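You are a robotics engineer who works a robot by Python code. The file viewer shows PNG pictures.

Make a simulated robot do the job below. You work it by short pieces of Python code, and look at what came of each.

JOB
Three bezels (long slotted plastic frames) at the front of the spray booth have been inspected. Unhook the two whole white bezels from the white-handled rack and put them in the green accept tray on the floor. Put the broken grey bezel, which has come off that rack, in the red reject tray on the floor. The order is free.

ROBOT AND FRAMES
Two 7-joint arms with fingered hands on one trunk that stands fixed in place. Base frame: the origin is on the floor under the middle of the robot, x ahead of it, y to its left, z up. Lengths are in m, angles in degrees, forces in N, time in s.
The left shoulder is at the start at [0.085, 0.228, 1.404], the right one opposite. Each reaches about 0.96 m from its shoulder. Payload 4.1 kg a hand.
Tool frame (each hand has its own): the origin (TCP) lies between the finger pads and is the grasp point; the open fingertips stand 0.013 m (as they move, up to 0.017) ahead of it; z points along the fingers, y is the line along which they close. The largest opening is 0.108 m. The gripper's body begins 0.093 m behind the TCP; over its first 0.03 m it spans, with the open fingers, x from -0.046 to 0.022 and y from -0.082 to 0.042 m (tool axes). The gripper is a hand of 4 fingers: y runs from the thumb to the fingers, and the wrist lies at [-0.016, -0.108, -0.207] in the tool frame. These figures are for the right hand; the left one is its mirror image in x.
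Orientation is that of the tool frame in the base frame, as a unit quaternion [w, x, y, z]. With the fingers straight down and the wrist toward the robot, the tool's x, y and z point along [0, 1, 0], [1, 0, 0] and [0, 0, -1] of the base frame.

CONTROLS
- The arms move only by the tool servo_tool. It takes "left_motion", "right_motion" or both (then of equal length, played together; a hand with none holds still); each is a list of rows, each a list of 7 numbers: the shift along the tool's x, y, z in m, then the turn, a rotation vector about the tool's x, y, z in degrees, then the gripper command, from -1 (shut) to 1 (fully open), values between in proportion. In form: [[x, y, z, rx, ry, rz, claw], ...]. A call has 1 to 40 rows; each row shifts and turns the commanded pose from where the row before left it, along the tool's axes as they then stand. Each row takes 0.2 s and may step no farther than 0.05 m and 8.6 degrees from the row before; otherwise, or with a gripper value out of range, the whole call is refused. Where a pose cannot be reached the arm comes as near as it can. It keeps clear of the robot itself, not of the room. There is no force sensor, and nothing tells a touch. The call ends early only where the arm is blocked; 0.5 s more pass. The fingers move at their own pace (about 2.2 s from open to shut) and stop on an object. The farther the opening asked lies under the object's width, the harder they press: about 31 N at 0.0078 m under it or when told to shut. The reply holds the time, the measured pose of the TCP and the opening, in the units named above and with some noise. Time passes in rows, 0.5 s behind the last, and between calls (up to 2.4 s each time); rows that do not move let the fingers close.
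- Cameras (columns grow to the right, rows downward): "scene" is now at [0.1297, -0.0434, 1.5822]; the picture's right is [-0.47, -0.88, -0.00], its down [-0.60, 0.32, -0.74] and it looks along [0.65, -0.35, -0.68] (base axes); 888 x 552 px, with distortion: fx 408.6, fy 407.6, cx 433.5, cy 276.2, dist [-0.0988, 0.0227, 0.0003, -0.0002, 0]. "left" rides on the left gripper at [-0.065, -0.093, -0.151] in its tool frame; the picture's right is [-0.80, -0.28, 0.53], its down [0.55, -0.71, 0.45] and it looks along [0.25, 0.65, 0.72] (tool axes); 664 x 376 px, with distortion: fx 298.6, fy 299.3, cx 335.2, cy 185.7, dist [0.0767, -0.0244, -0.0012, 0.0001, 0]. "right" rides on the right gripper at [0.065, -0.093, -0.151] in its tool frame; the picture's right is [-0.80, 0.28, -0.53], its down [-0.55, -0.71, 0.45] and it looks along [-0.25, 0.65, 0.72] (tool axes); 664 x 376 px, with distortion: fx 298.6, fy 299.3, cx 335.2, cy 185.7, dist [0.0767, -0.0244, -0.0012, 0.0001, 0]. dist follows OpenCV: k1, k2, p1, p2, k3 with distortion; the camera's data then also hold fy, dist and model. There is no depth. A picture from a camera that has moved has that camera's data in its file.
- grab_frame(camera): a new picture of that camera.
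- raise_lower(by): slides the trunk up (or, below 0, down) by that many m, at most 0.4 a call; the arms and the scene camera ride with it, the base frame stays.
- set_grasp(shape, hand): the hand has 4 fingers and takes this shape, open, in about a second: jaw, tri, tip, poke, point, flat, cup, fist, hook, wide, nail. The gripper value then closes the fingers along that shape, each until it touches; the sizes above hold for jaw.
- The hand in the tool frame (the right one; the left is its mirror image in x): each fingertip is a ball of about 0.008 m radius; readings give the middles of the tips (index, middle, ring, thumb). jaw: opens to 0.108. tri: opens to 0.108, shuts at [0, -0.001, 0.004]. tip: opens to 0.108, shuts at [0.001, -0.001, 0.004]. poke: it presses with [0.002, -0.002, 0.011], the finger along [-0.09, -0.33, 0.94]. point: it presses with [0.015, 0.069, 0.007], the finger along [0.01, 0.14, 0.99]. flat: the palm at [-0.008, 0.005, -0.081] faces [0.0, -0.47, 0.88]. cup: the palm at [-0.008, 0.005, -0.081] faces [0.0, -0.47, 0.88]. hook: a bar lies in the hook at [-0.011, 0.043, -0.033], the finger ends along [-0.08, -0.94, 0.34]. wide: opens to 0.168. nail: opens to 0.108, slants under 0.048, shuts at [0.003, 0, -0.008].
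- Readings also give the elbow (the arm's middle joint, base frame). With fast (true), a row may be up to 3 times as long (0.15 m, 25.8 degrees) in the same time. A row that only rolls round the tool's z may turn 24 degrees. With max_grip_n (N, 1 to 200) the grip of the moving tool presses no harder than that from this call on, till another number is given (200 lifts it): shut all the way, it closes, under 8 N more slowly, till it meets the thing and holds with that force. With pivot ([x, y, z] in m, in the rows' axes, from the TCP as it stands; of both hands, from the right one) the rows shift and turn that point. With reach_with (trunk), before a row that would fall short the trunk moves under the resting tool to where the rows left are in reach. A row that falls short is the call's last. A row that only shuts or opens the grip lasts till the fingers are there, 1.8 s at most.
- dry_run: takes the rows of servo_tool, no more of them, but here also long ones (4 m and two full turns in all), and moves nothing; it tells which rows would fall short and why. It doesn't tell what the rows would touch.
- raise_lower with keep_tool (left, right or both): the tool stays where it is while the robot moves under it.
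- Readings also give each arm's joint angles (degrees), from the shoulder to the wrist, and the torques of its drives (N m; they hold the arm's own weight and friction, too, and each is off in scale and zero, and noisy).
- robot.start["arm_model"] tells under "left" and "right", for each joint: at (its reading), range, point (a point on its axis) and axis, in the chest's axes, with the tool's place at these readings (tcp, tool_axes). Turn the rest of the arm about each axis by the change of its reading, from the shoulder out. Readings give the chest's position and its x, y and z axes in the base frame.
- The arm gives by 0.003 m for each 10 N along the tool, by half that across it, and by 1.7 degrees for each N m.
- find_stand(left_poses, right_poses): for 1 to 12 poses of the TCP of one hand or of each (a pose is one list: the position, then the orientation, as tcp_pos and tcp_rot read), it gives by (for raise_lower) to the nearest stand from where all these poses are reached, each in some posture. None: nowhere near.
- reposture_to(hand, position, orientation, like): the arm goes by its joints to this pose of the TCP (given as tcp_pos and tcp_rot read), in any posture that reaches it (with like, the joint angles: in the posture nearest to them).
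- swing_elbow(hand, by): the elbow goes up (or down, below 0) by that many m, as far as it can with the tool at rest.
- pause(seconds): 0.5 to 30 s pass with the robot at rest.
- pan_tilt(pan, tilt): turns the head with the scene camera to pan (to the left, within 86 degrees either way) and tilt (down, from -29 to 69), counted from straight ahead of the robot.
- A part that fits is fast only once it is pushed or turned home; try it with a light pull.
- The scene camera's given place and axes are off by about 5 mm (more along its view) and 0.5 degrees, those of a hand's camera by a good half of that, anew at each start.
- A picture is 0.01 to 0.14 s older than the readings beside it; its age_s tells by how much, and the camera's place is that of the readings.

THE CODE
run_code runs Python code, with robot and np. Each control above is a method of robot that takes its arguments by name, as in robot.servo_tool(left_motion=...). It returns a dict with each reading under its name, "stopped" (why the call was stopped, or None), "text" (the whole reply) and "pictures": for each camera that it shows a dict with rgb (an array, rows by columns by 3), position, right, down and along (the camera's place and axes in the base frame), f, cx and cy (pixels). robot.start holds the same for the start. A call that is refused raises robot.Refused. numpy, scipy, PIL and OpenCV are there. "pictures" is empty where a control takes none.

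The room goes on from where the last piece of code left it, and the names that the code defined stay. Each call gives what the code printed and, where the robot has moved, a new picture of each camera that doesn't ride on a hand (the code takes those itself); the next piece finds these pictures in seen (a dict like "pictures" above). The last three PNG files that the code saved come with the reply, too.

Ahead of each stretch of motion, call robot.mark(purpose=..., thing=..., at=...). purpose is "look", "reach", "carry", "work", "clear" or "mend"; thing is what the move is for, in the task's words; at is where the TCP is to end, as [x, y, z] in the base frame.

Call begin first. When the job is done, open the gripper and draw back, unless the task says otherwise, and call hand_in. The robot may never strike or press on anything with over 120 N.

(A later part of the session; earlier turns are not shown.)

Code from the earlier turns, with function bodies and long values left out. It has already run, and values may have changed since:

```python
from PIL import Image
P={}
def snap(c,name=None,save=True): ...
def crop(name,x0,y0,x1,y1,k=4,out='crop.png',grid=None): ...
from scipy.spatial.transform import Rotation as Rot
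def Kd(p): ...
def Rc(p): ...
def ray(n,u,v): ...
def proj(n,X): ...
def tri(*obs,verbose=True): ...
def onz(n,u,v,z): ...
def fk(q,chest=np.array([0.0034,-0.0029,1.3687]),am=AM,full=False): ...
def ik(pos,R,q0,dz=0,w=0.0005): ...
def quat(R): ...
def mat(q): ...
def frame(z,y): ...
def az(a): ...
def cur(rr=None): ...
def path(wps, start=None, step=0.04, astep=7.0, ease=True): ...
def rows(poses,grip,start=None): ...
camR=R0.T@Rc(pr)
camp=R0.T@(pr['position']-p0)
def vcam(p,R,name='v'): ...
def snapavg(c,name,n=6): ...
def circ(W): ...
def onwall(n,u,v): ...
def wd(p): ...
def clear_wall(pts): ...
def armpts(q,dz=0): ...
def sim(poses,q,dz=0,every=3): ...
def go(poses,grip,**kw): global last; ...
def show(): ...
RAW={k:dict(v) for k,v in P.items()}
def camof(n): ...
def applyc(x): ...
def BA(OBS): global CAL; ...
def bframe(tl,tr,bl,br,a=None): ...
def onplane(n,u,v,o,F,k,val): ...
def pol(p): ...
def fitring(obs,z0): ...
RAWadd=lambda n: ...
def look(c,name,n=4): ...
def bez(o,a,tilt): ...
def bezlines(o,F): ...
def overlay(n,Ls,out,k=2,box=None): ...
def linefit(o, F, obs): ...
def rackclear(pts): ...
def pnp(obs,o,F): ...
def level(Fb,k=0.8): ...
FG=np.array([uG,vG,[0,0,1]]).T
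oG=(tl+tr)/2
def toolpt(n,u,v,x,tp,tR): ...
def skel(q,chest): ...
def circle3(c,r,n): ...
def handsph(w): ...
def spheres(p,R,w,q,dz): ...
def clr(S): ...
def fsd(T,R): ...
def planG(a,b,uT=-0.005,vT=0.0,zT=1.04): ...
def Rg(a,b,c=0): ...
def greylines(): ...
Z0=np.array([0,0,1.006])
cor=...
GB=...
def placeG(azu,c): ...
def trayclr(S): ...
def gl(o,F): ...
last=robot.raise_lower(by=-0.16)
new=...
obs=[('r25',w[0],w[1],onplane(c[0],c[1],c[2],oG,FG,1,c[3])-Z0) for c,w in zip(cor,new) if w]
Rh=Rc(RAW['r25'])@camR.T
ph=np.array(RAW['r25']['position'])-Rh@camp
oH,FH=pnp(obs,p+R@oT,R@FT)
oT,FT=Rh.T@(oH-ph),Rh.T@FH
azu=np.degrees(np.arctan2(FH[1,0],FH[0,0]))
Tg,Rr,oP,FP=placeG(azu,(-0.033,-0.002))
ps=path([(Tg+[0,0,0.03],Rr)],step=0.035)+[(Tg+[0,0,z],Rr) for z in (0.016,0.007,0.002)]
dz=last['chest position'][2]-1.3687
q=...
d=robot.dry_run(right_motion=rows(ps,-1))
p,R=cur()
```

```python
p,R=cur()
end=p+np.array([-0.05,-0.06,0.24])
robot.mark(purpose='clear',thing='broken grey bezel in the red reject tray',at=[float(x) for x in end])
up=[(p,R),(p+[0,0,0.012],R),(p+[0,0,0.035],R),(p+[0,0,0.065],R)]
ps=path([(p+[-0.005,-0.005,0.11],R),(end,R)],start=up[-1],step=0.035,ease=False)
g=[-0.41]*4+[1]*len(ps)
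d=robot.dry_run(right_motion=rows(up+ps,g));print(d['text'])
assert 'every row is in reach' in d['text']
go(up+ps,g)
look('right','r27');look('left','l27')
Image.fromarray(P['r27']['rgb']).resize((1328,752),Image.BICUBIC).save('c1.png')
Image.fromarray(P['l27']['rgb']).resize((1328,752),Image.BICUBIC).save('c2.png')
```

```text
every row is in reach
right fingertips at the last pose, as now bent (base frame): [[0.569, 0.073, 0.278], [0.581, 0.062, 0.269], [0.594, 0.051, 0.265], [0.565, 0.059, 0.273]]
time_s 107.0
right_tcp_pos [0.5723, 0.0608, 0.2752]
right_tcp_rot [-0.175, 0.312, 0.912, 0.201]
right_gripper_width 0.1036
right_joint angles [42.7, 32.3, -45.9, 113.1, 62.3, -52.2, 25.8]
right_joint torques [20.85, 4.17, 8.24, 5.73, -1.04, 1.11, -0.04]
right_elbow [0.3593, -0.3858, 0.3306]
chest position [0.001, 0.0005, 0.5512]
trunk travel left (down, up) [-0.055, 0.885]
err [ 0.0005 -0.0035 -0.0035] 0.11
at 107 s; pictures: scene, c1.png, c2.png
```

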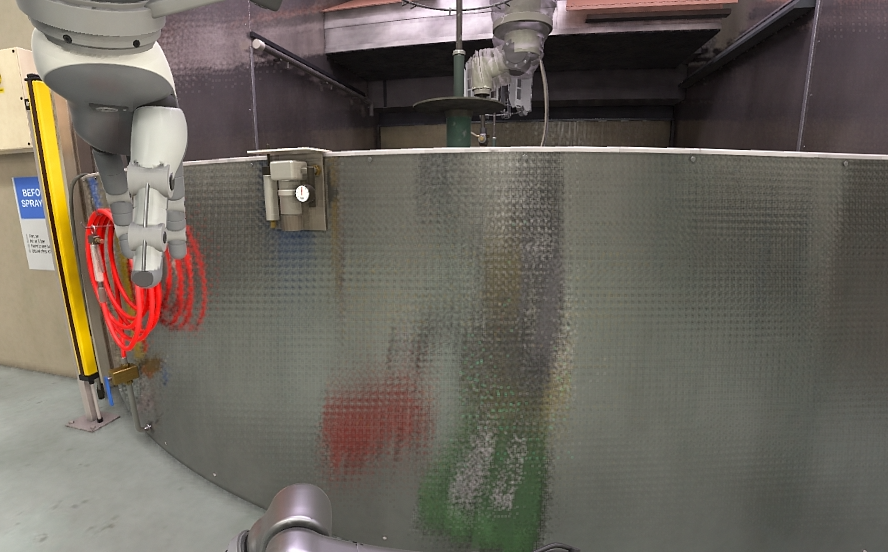

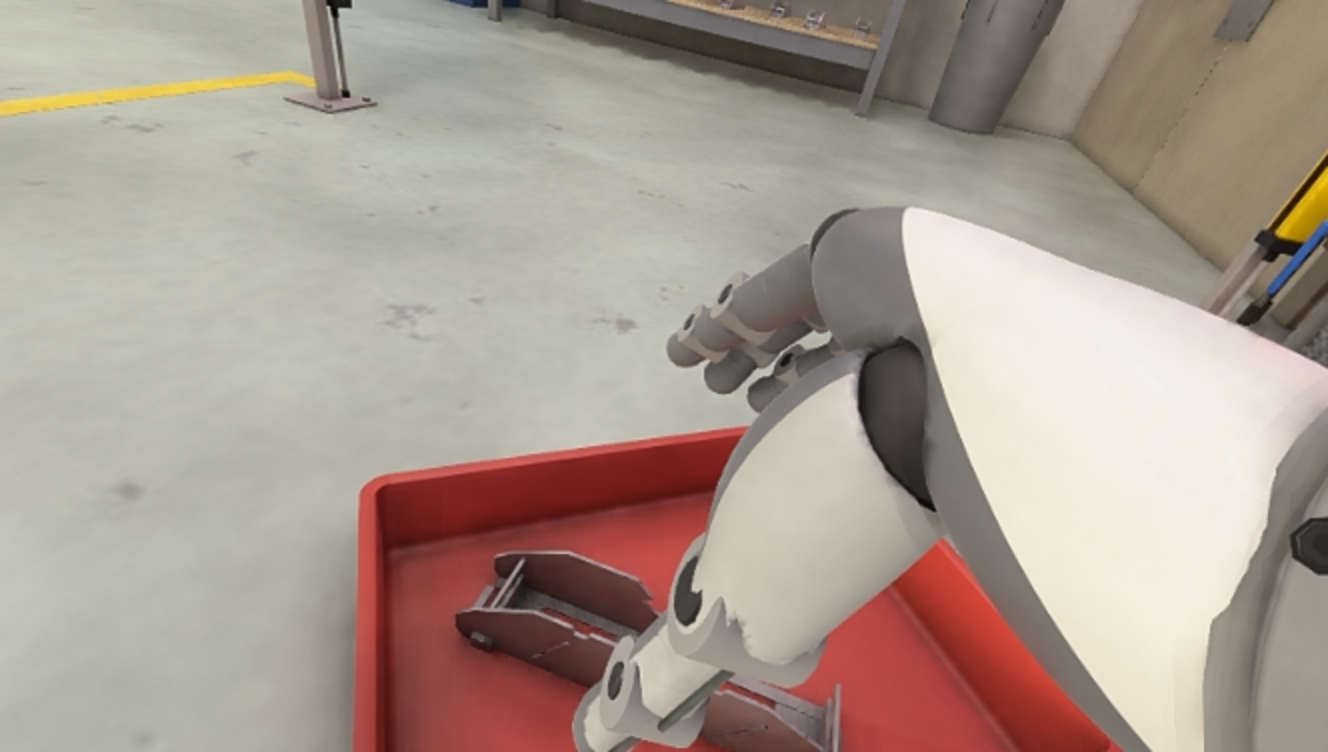

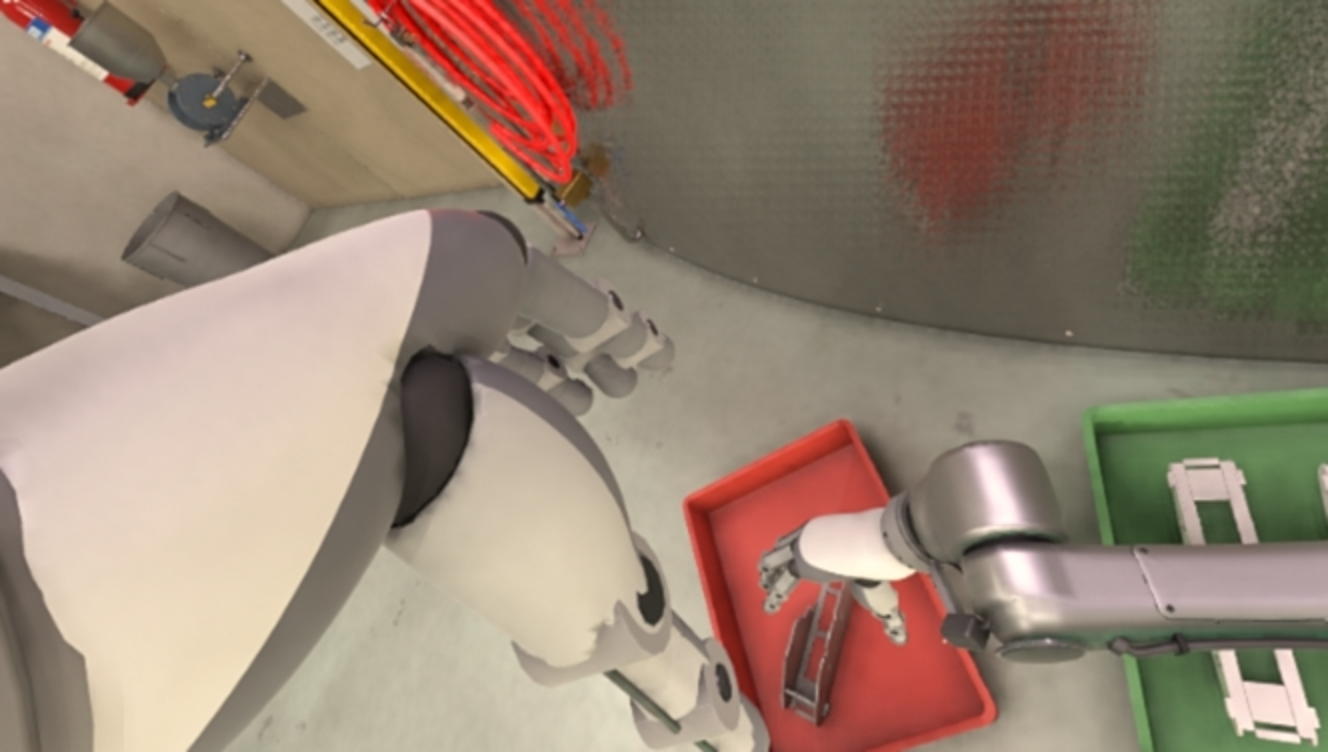

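Request:
hand_in()

```text
Handed in.
```

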